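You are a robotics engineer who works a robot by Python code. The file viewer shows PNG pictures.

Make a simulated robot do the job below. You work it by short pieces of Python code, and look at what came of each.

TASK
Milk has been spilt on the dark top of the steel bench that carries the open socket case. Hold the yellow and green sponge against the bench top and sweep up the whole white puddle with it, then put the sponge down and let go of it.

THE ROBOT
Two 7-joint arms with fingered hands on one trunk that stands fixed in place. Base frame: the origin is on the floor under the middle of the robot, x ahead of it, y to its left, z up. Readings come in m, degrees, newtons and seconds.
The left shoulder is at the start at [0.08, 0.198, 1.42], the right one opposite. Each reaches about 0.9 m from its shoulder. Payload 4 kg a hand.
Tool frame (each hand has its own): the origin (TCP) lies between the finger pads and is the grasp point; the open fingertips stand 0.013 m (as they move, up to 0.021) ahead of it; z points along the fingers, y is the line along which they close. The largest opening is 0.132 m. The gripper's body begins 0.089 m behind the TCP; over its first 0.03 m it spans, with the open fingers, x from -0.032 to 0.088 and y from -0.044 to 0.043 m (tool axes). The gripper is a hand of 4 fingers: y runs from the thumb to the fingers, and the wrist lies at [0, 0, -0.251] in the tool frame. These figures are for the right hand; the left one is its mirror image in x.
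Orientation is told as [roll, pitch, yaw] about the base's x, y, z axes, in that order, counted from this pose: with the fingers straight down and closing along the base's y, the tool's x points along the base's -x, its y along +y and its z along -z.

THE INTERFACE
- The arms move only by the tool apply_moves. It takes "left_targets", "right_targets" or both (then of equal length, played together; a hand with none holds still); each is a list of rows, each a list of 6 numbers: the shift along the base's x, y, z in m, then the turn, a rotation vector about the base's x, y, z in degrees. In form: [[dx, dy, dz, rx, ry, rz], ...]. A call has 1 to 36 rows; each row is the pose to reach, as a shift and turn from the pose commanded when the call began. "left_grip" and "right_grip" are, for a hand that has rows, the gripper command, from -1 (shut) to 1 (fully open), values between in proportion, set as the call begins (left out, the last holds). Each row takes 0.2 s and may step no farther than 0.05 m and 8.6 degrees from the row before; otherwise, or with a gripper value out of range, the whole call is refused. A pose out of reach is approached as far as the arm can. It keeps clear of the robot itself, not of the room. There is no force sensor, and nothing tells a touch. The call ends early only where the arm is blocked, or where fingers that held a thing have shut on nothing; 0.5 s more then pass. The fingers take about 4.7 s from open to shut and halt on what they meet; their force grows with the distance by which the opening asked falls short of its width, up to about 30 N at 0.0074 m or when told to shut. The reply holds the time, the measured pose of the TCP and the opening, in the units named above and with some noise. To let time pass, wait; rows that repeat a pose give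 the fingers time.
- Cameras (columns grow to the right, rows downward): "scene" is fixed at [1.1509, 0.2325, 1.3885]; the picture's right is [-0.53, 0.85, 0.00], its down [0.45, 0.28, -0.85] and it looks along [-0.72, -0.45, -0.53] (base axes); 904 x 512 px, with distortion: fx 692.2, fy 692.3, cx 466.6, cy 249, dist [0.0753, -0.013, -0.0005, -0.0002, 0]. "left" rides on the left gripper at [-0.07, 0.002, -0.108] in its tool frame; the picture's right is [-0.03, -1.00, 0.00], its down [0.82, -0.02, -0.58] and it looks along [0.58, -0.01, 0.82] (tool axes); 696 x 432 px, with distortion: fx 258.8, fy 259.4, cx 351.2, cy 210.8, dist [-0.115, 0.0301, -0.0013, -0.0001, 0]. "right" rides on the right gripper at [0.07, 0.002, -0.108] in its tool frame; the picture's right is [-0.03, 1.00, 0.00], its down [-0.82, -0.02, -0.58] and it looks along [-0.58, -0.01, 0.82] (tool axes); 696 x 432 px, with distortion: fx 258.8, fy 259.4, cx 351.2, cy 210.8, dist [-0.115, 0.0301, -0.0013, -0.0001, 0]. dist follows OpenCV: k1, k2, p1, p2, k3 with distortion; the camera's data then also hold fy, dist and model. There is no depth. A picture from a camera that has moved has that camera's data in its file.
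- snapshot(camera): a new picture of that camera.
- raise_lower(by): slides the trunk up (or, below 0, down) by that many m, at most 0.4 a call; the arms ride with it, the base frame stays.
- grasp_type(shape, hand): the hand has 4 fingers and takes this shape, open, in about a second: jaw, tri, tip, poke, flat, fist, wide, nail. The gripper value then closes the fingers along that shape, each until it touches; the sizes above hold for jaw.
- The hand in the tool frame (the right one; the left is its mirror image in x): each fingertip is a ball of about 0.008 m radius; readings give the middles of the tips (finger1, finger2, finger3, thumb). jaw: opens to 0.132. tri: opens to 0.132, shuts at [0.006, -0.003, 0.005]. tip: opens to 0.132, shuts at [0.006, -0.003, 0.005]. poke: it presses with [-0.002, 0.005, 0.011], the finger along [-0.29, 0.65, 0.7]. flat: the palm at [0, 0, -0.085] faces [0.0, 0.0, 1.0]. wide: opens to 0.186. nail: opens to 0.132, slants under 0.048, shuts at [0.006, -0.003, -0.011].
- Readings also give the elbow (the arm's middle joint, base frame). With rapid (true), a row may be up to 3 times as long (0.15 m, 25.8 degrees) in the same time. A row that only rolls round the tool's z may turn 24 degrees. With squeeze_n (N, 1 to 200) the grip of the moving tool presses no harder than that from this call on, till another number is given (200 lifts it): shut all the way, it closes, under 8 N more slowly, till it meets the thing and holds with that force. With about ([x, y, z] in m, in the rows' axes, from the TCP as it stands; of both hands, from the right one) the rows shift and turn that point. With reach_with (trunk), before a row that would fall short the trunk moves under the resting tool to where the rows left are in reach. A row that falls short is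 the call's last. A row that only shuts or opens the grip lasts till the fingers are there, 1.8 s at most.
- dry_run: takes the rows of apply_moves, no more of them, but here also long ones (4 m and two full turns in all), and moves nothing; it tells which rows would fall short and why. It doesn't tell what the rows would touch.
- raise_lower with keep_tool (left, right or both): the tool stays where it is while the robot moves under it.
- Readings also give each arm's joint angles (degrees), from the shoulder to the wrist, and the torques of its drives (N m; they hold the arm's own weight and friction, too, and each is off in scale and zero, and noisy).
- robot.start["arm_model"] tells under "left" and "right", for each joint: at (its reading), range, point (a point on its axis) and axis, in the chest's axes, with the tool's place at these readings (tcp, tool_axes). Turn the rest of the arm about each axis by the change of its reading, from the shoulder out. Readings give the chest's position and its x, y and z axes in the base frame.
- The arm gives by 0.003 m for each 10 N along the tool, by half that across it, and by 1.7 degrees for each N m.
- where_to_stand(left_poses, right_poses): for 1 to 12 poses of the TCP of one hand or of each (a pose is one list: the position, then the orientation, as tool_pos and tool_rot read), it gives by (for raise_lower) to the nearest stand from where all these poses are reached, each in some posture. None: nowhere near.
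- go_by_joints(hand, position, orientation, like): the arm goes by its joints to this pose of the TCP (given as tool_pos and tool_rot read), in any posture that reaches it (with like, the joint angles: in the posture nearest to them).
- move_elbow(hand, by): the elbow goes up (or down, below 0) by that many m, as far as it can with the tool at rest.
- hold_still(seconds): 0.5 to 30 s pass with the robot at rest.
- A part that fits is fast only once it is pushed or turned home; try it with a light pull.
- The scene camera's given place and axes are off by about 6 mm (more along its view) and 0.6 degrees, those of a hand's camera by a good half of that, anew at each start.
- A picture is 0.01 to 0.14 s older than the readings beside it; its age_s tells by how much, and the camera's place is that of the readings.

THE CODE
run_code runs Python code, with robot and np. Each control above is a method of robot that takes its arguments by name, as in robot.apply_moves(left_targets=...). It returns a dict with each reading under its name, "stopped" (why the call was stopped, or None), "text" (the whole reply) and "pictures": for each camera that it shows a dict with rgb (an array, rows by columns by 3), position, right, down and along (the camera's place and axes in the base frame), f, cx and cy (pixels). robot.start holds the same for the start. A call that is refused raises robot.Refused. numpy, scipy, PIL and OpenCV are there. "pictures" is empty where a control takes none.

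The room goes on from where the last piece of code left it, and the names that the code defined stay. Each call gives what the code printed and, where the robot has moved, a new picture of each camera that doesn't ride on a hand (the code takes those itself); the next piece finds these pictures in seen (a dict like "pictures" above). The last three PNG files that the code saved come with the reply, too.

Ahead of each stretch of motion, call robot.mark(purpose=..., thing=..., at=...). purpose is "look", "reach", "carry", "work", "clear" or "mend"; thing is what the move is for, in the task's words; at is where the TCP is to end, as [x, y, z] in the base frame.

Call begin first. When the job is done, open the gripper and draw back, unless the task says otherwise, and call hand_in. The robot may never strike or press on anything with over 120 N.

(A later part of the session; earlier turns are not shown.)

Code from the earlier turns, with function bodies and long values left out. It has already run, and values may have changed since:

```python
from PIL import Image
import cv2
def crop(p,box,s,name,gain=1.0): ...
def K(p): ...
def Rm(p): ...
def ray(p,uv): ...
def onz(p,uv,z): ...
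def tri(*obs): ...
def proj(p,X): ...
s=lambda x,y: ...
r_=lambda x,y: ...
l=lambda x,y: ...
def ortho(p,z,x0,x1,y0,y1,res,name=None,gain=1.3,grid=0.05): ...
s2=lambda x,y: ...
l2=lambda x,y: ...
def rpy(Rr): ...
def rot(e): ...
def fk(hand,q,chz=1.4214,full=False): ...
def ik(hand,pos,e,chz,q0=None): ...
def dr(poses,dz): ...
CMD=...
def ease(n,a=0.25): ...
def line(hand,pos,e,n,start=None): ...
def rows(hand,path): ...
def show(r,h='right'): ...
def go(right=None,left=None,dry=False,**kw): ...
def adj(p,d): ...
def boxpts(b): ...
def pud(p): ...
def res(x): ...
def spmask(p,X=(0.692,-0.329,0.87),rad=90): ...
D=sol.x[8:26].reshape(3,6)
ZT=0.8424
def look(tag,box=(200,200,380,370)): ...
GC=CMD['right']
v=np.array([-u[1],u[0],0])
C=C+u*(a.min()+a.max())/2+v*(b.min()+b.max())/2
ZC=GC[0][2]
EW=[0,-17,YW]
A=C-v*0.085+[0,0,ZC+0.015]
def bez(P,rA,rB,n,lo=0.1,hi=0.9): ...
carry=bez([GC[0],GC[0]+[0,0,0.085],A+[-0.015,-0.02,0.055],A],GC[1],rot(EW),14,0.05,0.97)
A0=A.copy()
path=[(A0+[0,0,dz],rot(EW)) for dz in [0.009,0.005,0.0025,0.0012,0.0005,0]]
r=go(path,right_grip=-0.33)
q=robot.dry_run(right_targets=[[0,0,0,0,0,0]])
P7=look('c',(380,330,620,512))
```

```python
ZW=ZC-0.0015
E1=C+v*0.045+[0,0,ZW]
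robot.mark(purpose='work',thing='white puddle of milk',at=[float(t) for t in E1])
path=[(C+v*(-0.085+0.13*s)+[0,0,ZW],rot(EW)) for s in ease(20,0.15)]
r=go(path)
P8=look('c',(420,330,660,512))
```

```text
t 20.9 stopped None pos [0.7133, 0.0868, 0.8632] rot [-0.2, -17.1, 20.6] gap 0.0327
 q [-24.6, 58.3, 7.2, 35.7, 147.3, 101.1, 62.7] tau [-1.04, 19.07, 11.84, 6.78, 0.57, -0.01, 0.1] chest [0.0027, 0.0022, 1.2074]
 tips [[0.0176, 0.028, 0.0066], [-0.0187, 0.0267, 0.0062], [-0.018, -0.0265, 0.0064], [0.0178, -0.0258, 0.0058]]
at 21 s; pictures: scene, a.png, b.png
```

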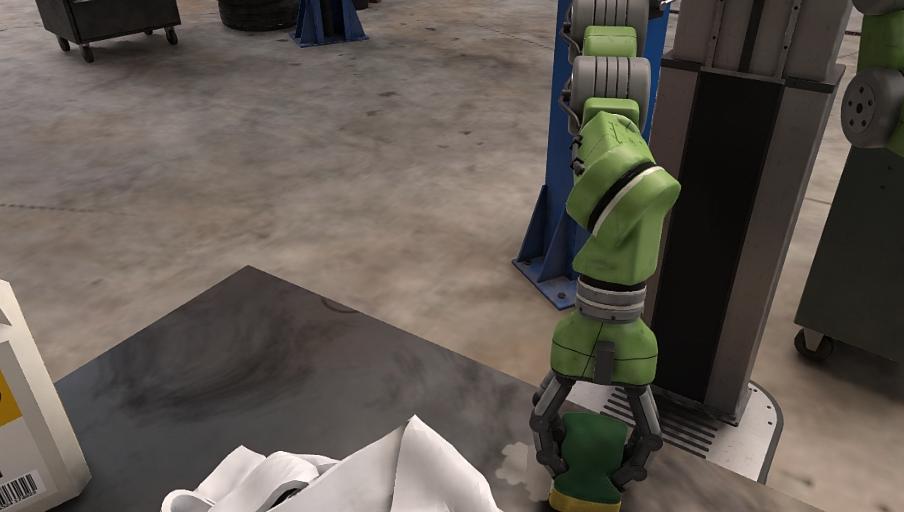

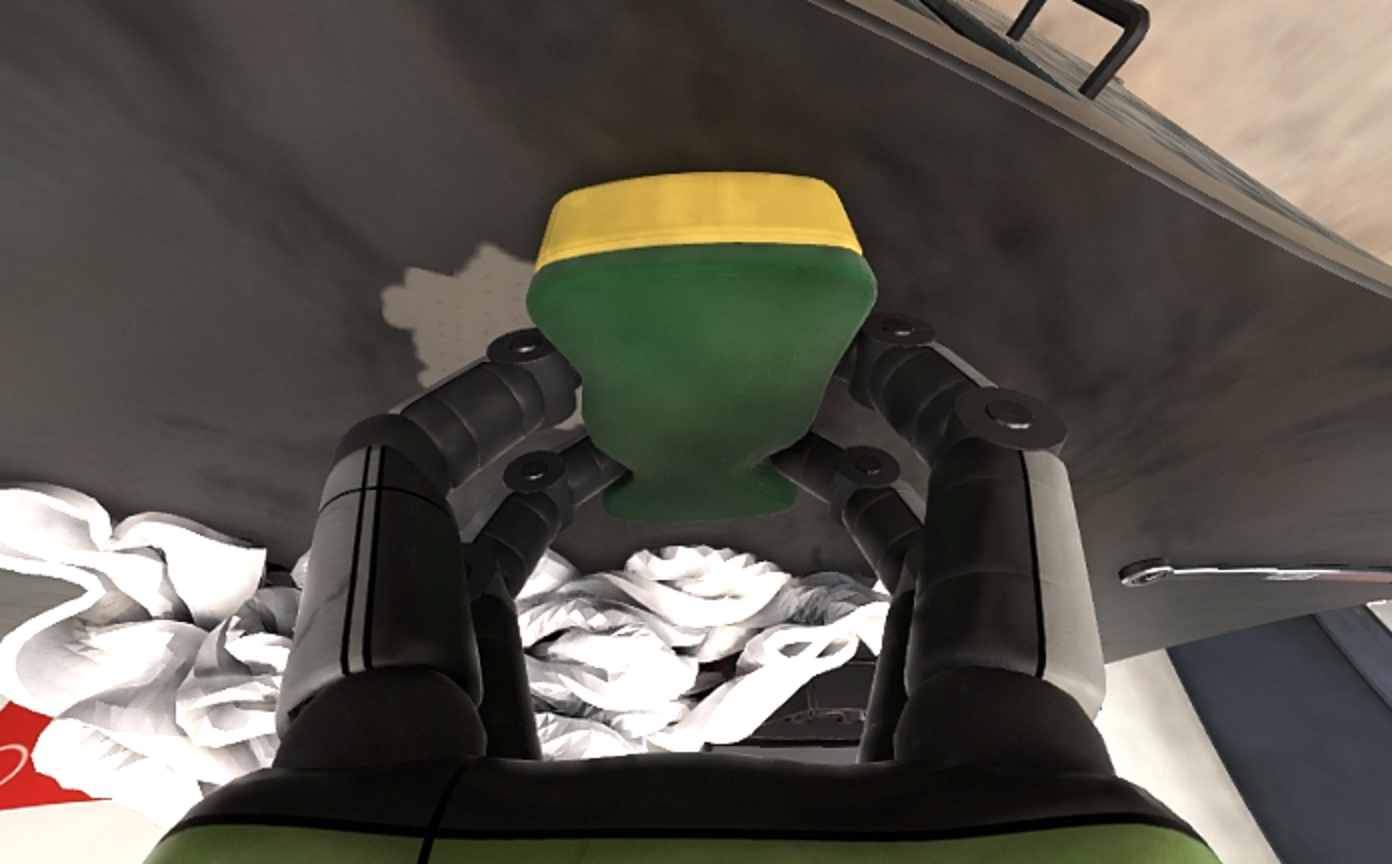

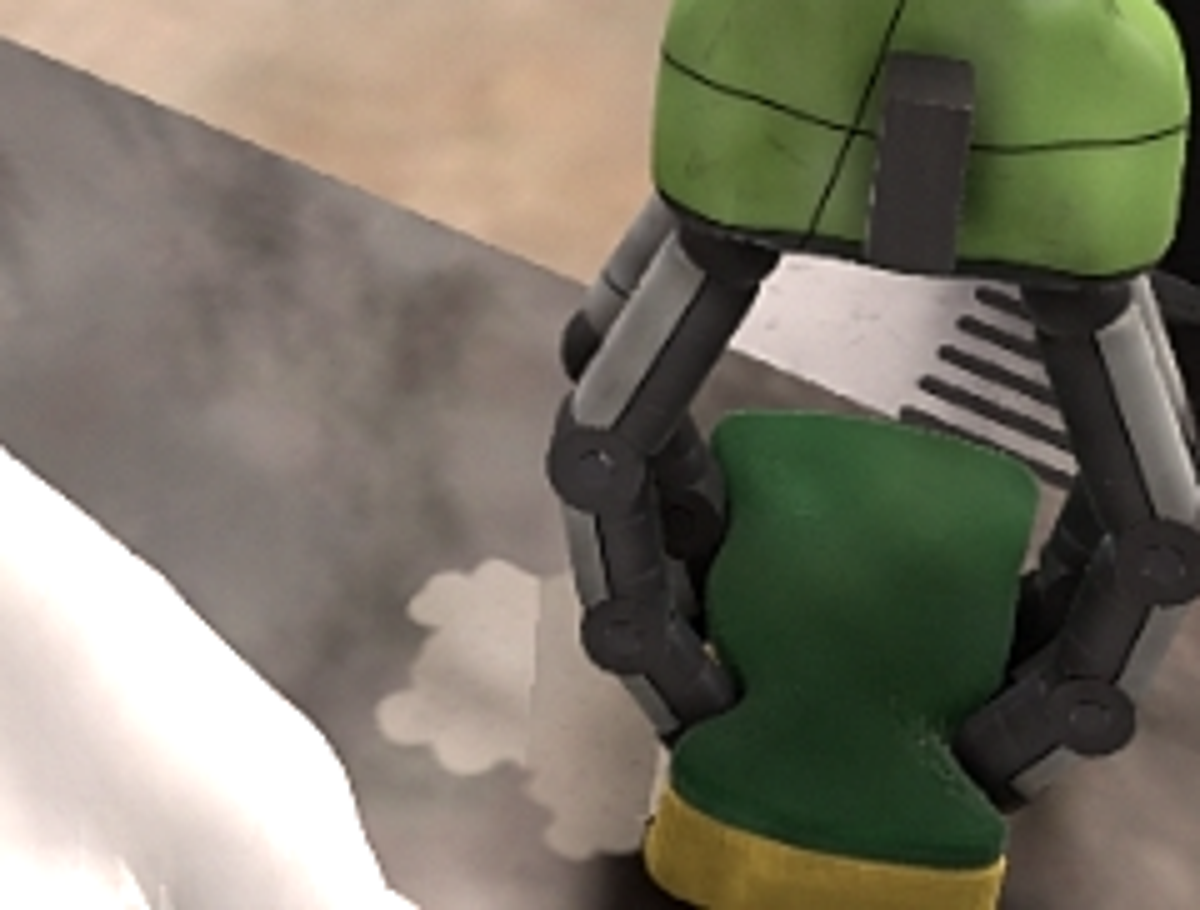

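```python
ZW=ZC-0.0025
E1=C-v*0.08+[0,0,ZW]
robot.mark(purpose='work',thing='white puddle of milk',at=[float(t) for t in E1])
ss=list(0.045+0.025*ease(4))+list(0.07-0.15*ease(18,0.15))
path=[(C+v*s+[0,0,ZW],rot(EW)) for s in ss]
r=go(path)
P9=look('c',(380,330,620,512))
ortho(adj(P9['scene'],D[0]),ZT,0.62,0.85,-0.1,0.2,0.0003,'c.png',1.4);
```

```text
t 25.8 stopped None pos [0.7601, -0.0293, 0.8637] rot [0.0, -17.2, 20.6] gap 0.0334
 q [-13.0, 61.2, 5.3, 32.5, 152.3, 98.3, 52.3] tau [1.41, 19.2, 10.8, 5.91, -0.36, -0.55, 0.22] chest [0.0024, 0.0025, 1.2074]
 tips [[0.0177, 0.0297, 0.0072], [-0.0178, 0.0278, 0.0056], [-0.018, -0.0265, 0.0064], [0.0178, -0.0258, 0.0058]]
at 26 s; pictures: scene, a.png, b.png, c.png
```

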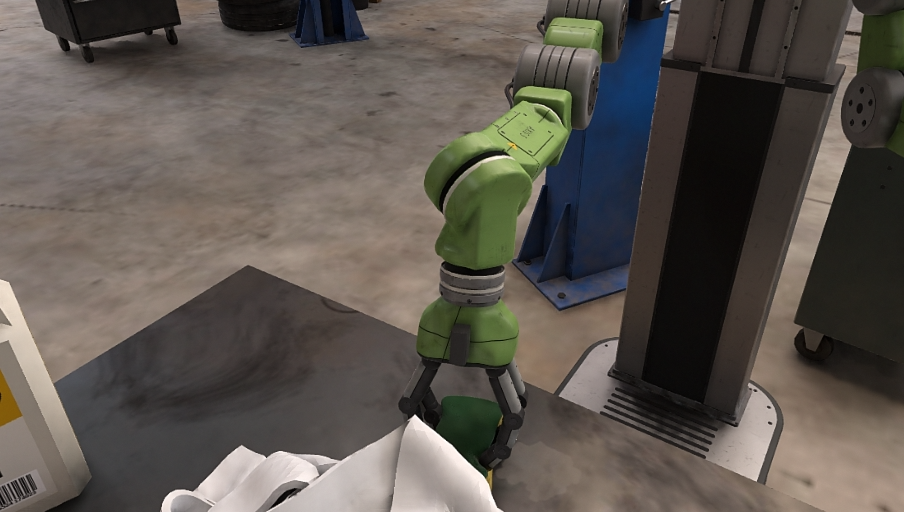

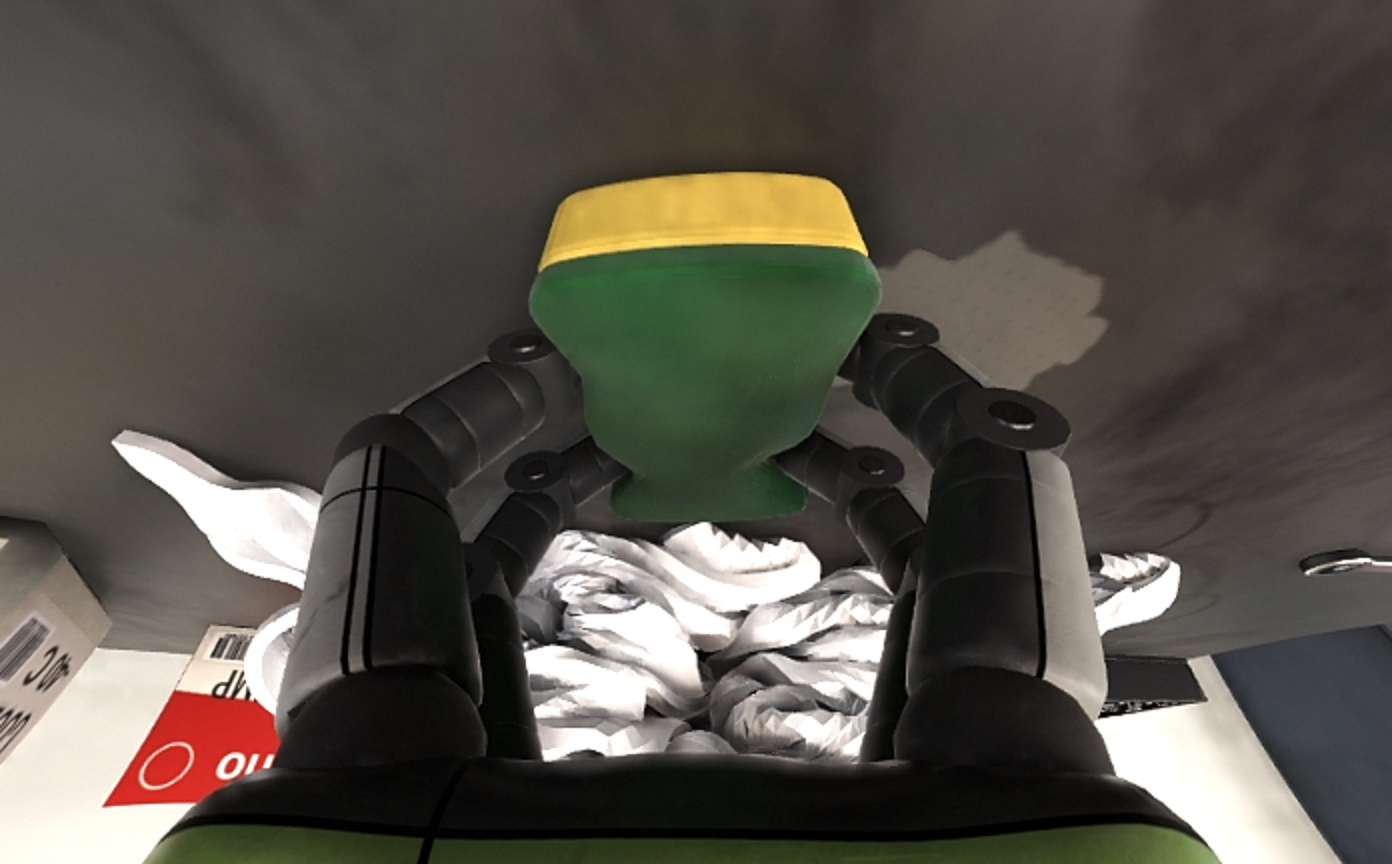

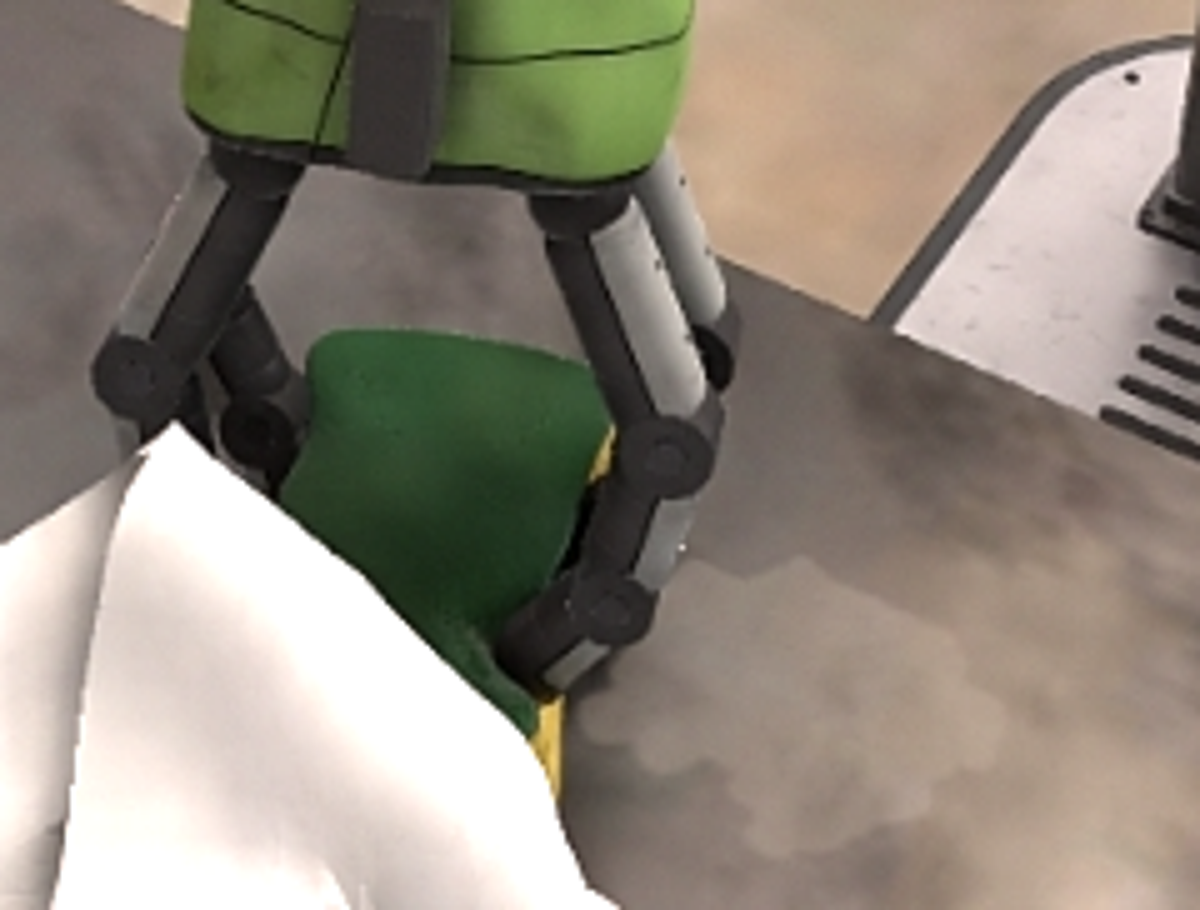

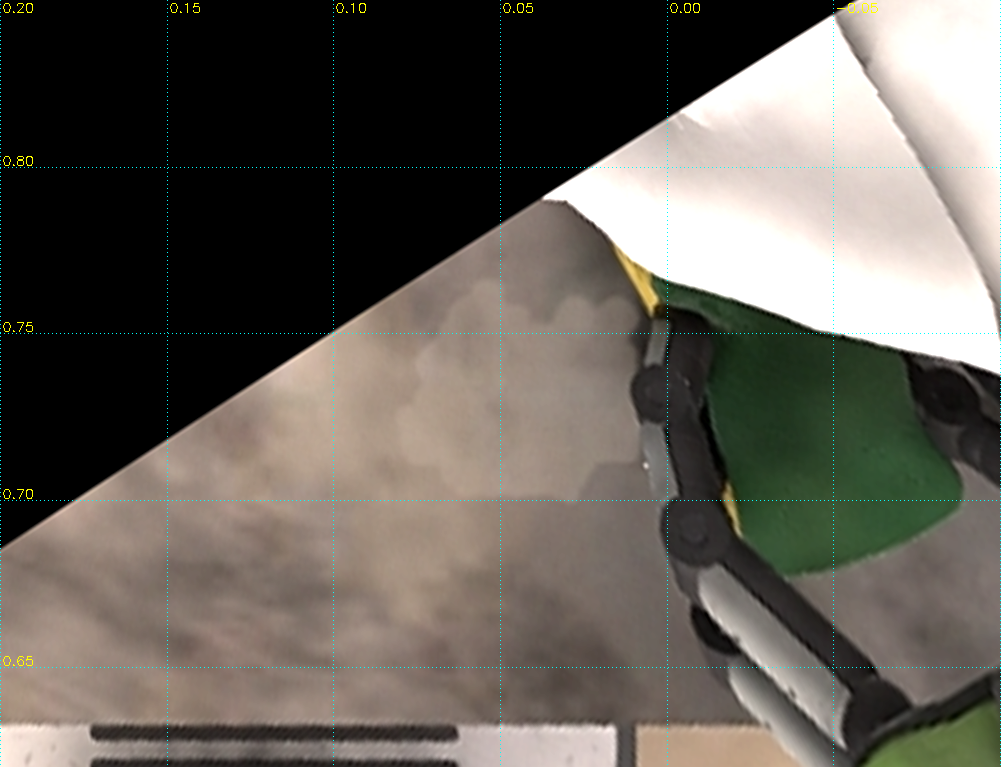

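```python
robot.mark(purpose='work',thing='white puddle of milk',at=[float(t) for t in E1])
ss=list(-0.08+0.15*ease(15,0.15))+list(0.07-0.15*ease(15,0.15))
path=[(C+v*s+[0,0,ZW],rot(EW)) for s in ss]
r=go(path)
P10=look('c',(380,330,620,512))
ortho(adj(P10['scene'],D[0]),ZT,0.62,0.85,-0.1,0.2,0.0003,'c.png',1.4);
```

```text
t 32.1 stopped None pos [0.7593, -0.0292, 0.8636] rot [0.1, -17.1, 20.6] gap 0.0334
 q [-13.1, 61.2, 5.4, 32.6, 152.2, 98.6, 52.2] tau [0.73, 19.8, 11.5, 6.39, -0.22, -0.56, 0.21] chest [0.0026, 0.0023, 1.2074]
 tips [[0.0177, 0.0297, 0.0072], [-0.0178, 0.0278, 0.0056], [-0.018, -0.0265, 0.0064], [0.0178, -0.0258, 0.0058]]
at 32 s; pictures: scene, a.png, b.png, c.png
```

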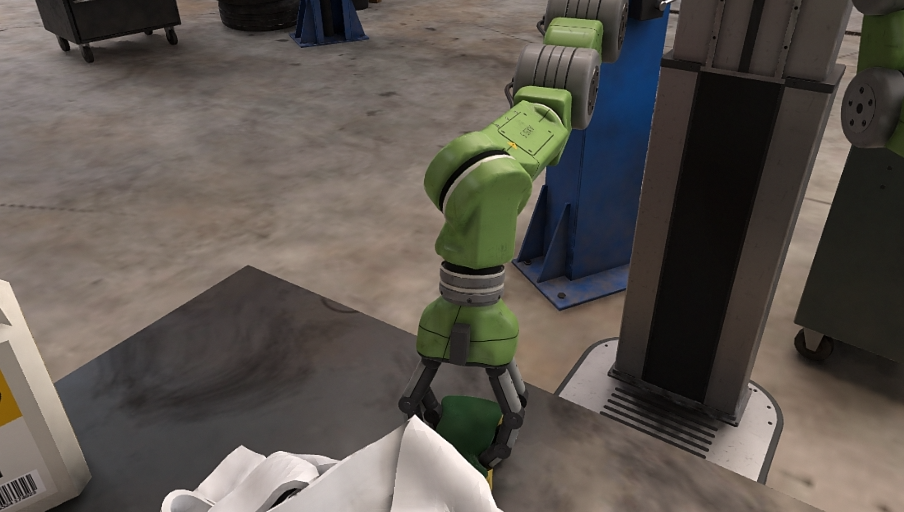

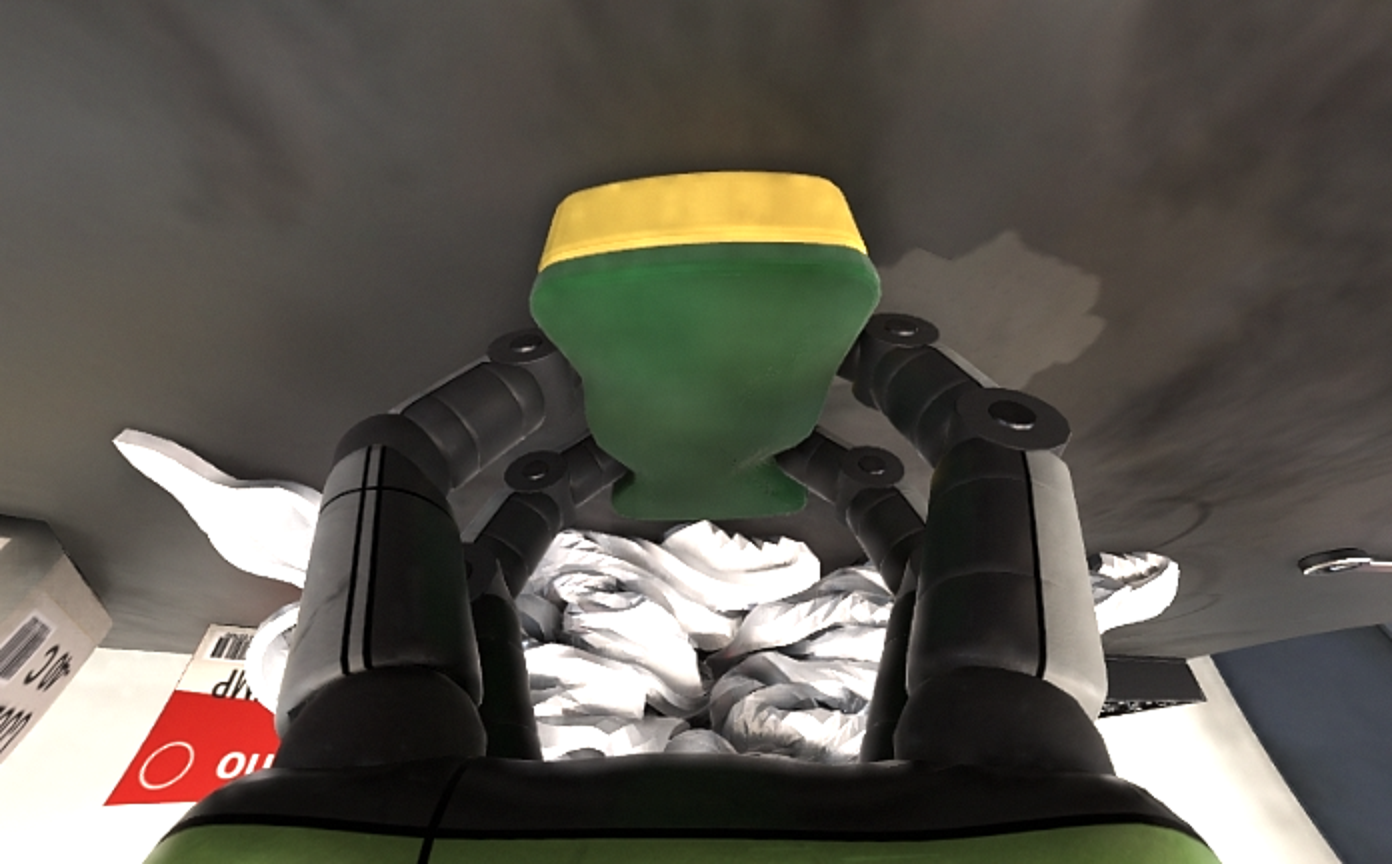

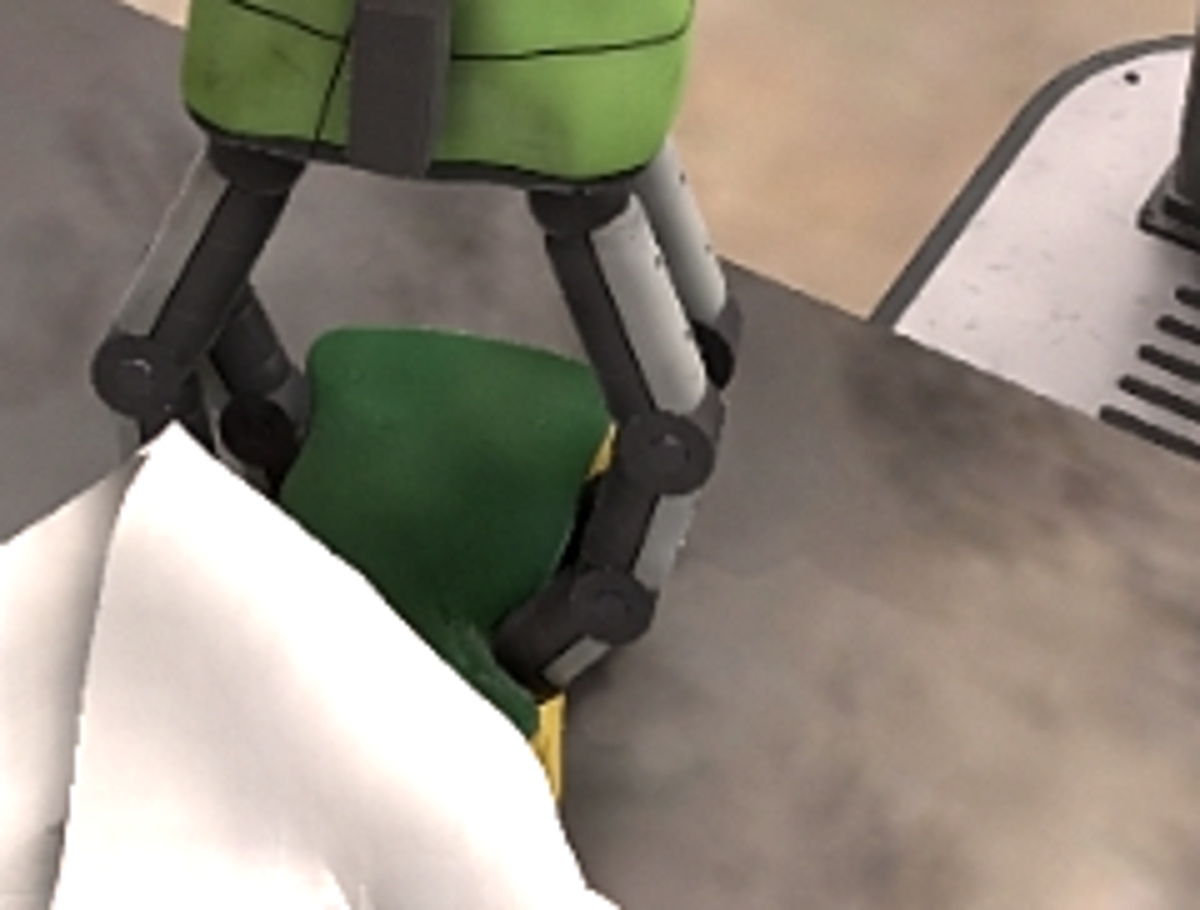

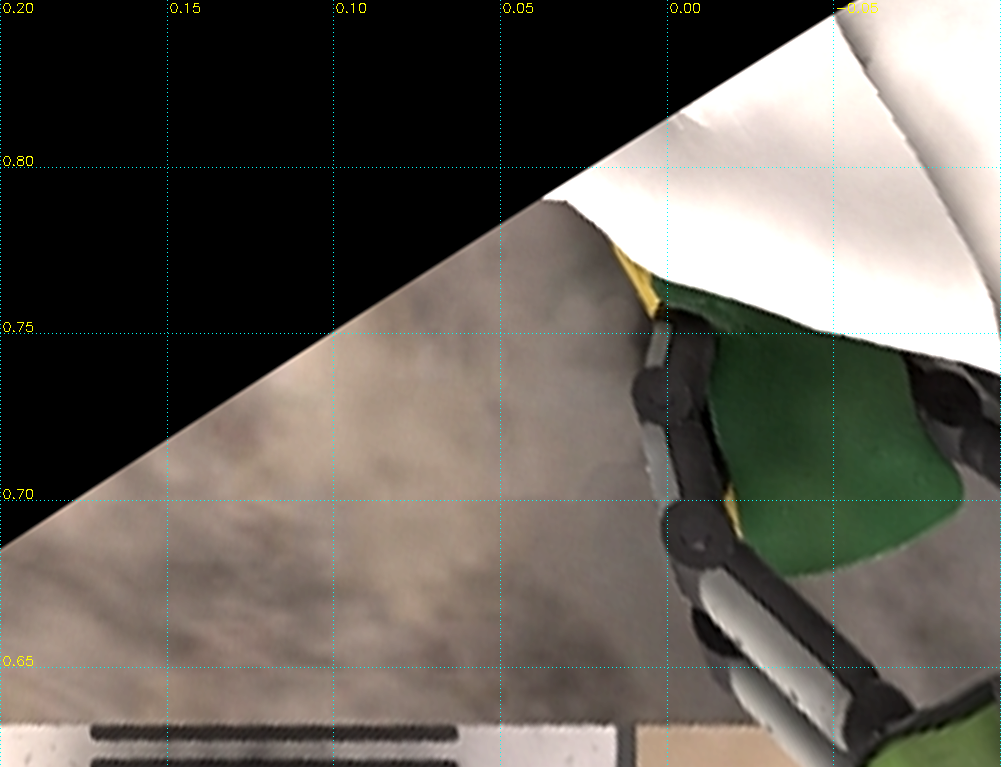

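```python
ZW=ZC-0.003;E1=C-v*0.08+[0,0,ZW]
robot.mark(purpose='work',thing='white puddle of milk',at=[float(t) for t in E1])
ss=list(-0.08+0.135*ease(10,0.15))+list(0.055-0.11*ease(8,0.15))+list(-0.055+0.11*ease(8,0.15))+list(0.055-0.135*ease(10,0.15))
path=[(C+v*s+[0,0,ZW],rot(EW)) for s in ss]
r=go(path)
P11=look('c',(380,330,620,512))
for P in [P9,P10,P11]:
    g=P['right']['rgb'].astype(float).mean(2);print(g[122:130,502:510].mean(),g[108:114,495:503].mean(),g[150:165,530:540].mean(),g[150:165,556:564].mean())
Image.fromarray(np.hstack([cv2.resize(np.clip(P['right']['rgb'][90:230,420:580]*2.2,0,255).astype(np.uint8),None,fx=3,fy=3) for P in [P9,P10,P11]])).save('c.png')
```

```text
t 39.6 stopped None pos [0.756, -0.0288, 0.8628] rot [0.1, -17.1, 20.6] gap 0.0334
 q [-13.1, 60.3, 6.0, 33.3, 152.0, 99.1, 52.0] tau [1.68, 18.87, 10.98, 5.79, -0.5, -0.54, 0.18] chest [0.0024, 0.0025, 1.2074]
 tips [[0.0177, 0.0297, 0.0072], [-0.0178, 0.0278, 0.0056], [-0.018, -0.0265, 0.0064], [0.0178, -0.0258, 0.0058]]
77.63020833333334 48.09027777777777 80.50666666666666 46.461111111111116
67.41145833333333 52.84027777777777 71.82888888888888 51.025
48.59895833333334 45.96527777777778 52.488888888888894 44.56666666666667
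at 40 s; pictures: scene, a.png, b.png, c.png
```

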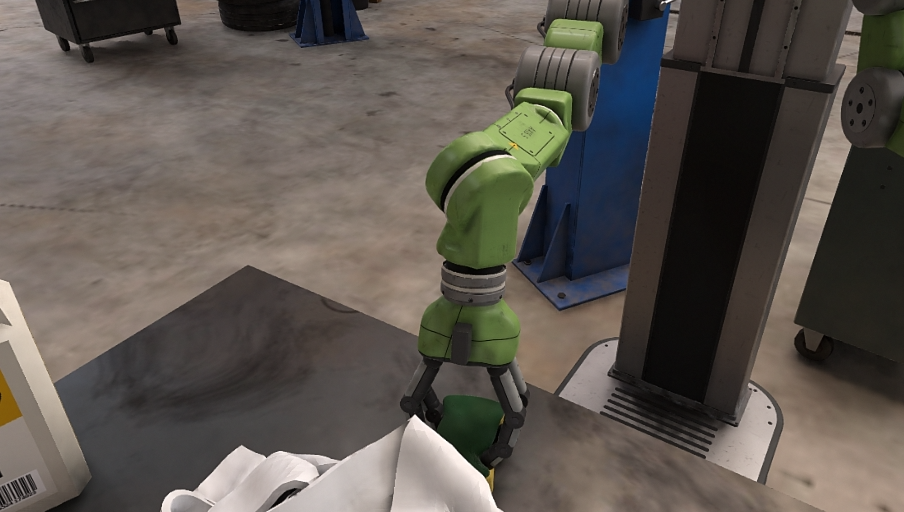

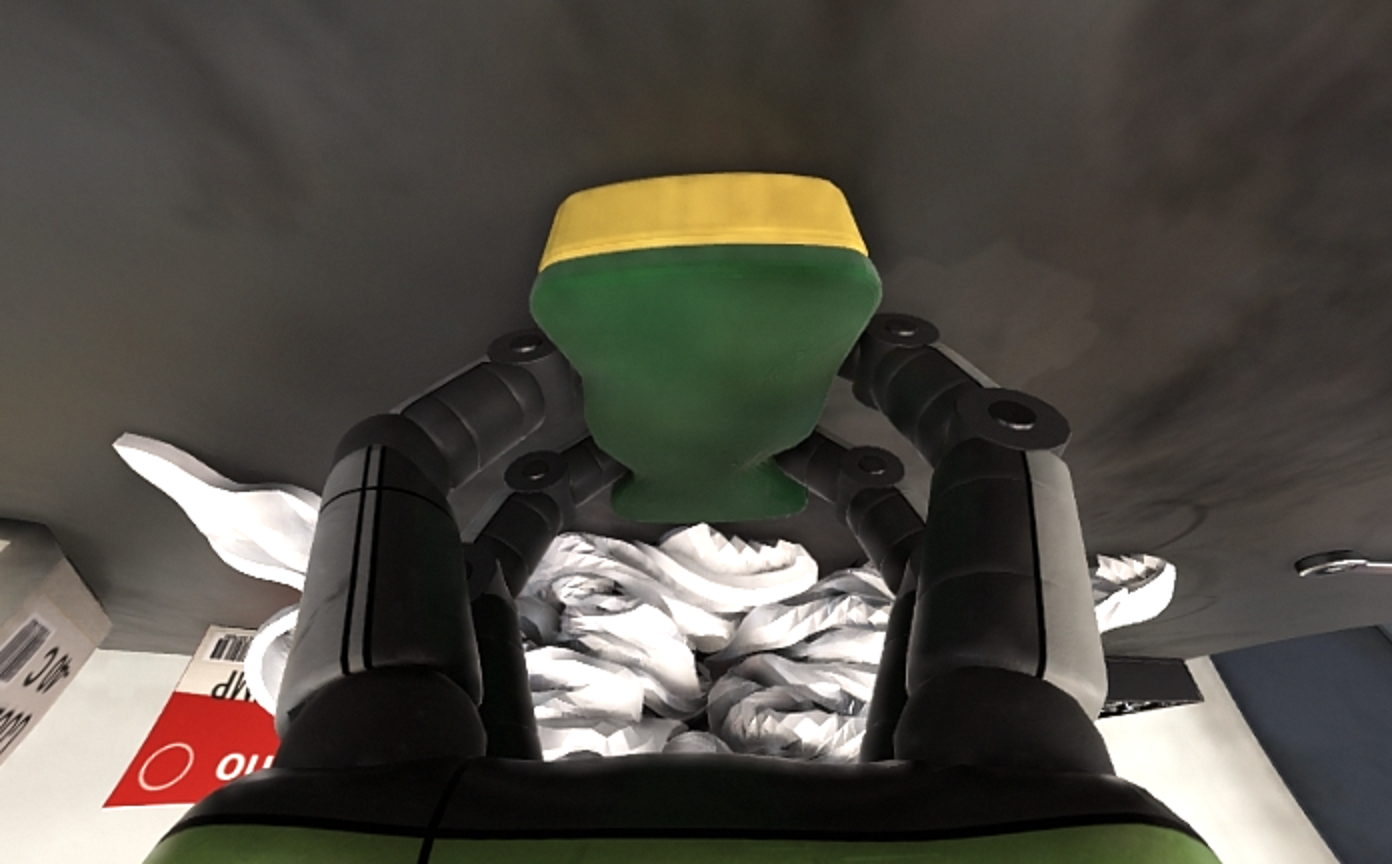

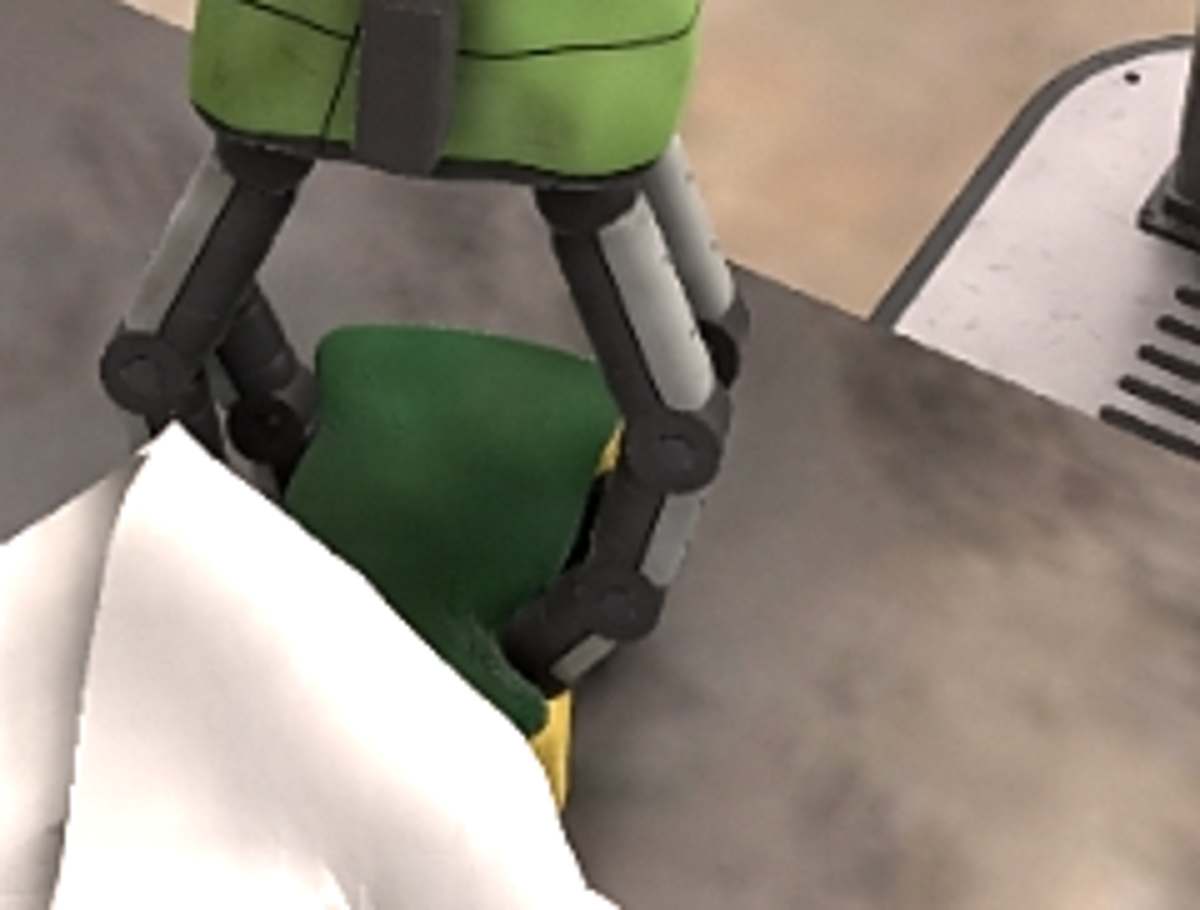

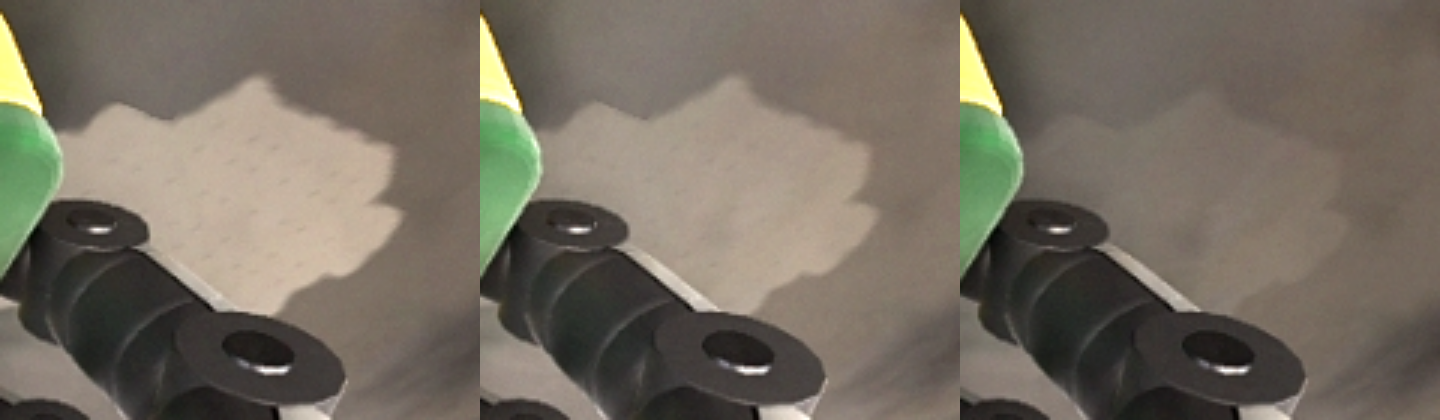

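```python
robot.mark(purpose='work',thing='white puddle of milk',at=[float(t) for t in E1])
ss=list(-0.08+0.15*ease(12,0.15))+list(0.07-0.15*ease(12,0.15))
r=go([(C+v*s+[0,0,ZW],rot(EW)) for s in ss])
P12=look('c',(380,330,620,512))
Image.fromarray(np.hstack([cv2.resize(np.clip(P['right']['rgb'][90:230,420:580]*2.2,0,255).astype(np.uint8),None,fx=3,fy=3) for P in [P10,P11,P12]])).save('c.png')
PD=GC[0]+[0.008,0.004,0.002]
back=bez([CMD['right'][0],CMD['right'][0]+[-0.01,-0.01,0.075],PD+[0,0,0.08],PD],CMD['right'][1],GC[1],16,0.05,0.93)
go(back,dry=True)
```

```text
t 44.8 stopped None pos [0.7564, -0.0289, 0.8624] rot [0.1, -17.1, 20.6] gap 0.0334
 q [-13.1, 60.5, 5.9, 33.1, 152.0, 99.0, 52.0] tau [1.03, 18.75, 11.49, 6.67, -0.39, -0.38, 0.14] chest [0.0026, 0.0024, 1.2074]
 tips [[0.0177, 0.0297, 0.0072], [-0.0178, 0.0278, 0.0056], [-0.018, -0.0265, 0.0064], [0.0178, -0.0258, 0.0058]]
every row is in reach
right fingertips at the last pose, as now bent (base frame): [[0.675, -0.328, 0.854], [0.689, -0.296, 0.865], [0.74, -0.316, 0.865], [0.727, -0.348, 0.855]]
at 45 s; pictures: scene, a.png, b.png, c.png
```

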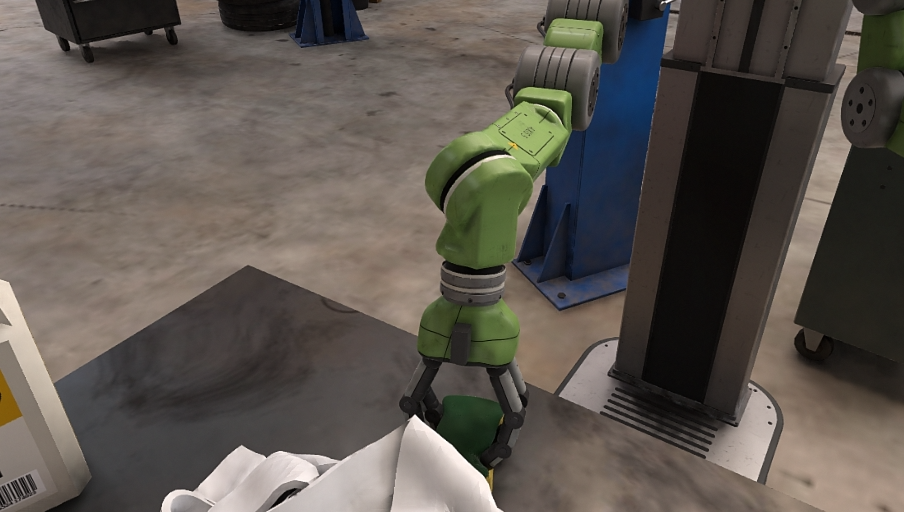

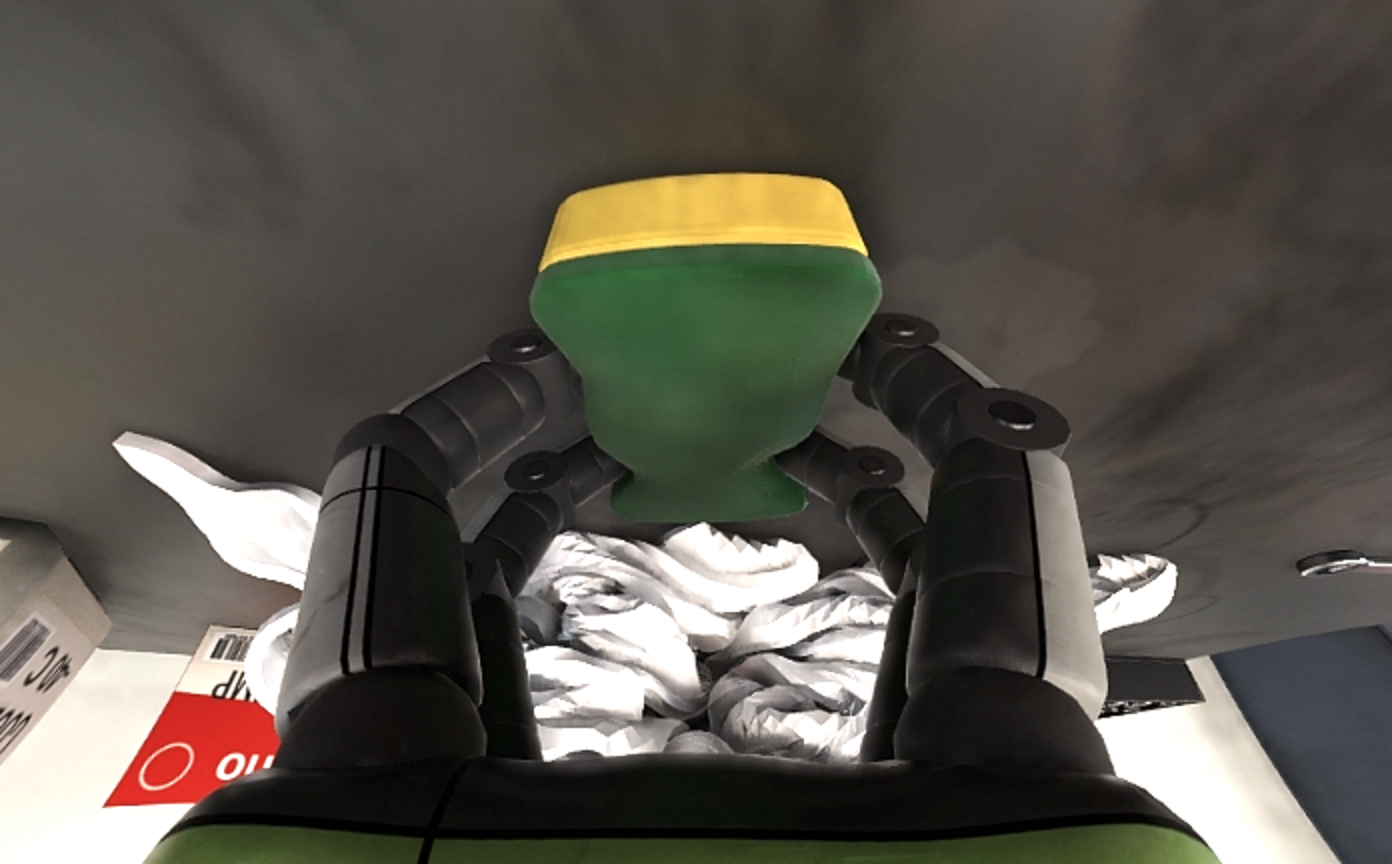

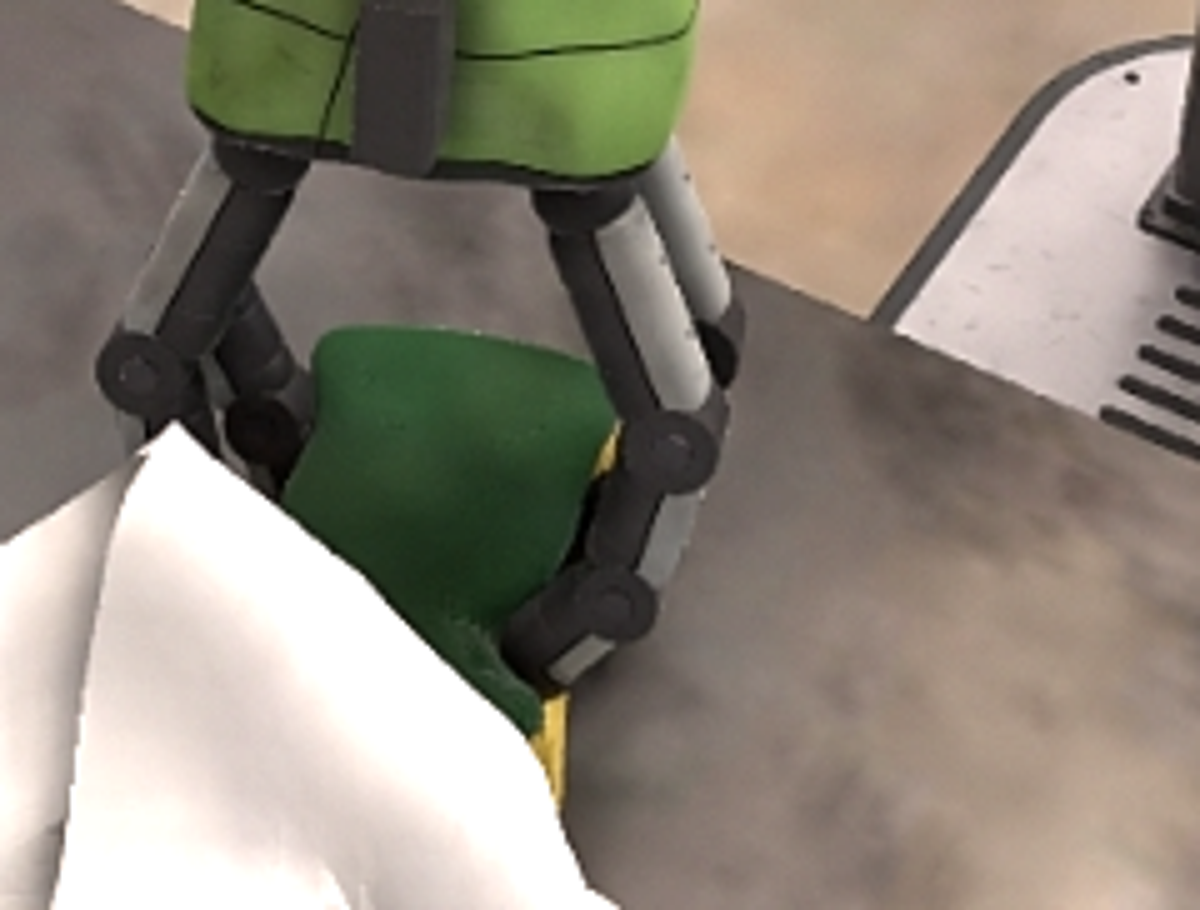

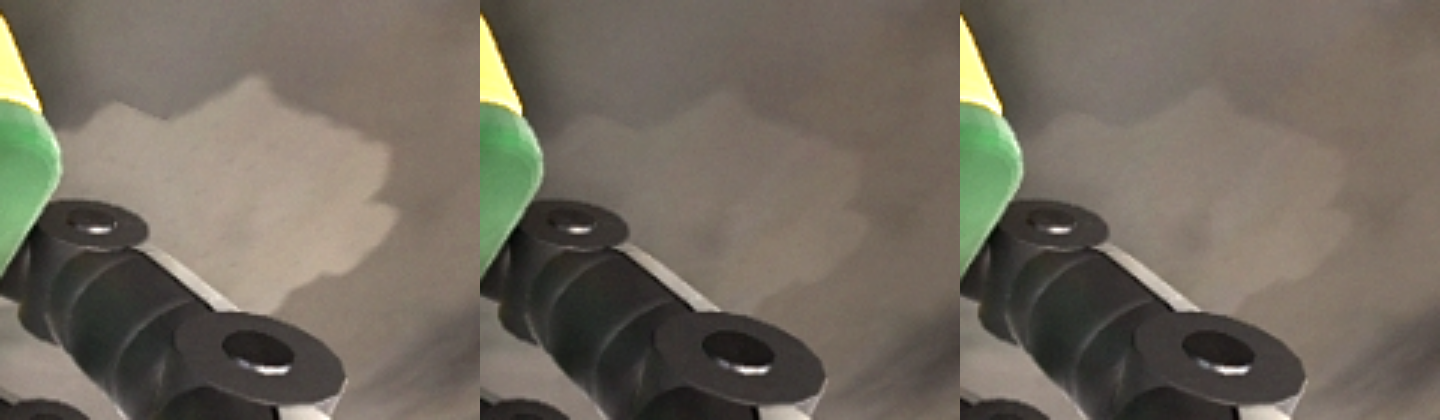

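```python
PD=GC[0]+[0.006,0.004,0.001]
back=bez([CMD['right'][0],CMD['right'][0]+[-0.01,-0.01,0.07],PD+[0,0,0.07],PD],CMD['right'][1],GC[1],16,0.05,0.93)
robot.mark(purpose='carry',thing='yellow and green sponge',at=[float(t) for t in PD])
r=go(back)
P13=look('c')
crop(P13['scene'],(340,340,700,512),4,'c.png',1.4)
```

```text
t 48.4 stopped None pos [0.7062, -0.3237, 0.867] rot [0.0, -16.8, 69.1] gap 0.033
 q [18.0, 63.4, 8.9, 23.2, 158.3, 115.6, -34.2] tau [0.42, 20.34, 11.87, 6.36, 0.32, -0.32, 0.17] chest [0.0036, -0.0, 1.2073]
 tips [[0.0177, 0.0297, 0.0072], [-0.0178, 0.0278, 0.0056], [-0.018, -0.0265, 0.0064], [0.0178, -0.0258, 0.0058]]
at 48 s; pictures: scene, a.png, b.png, c.png
```

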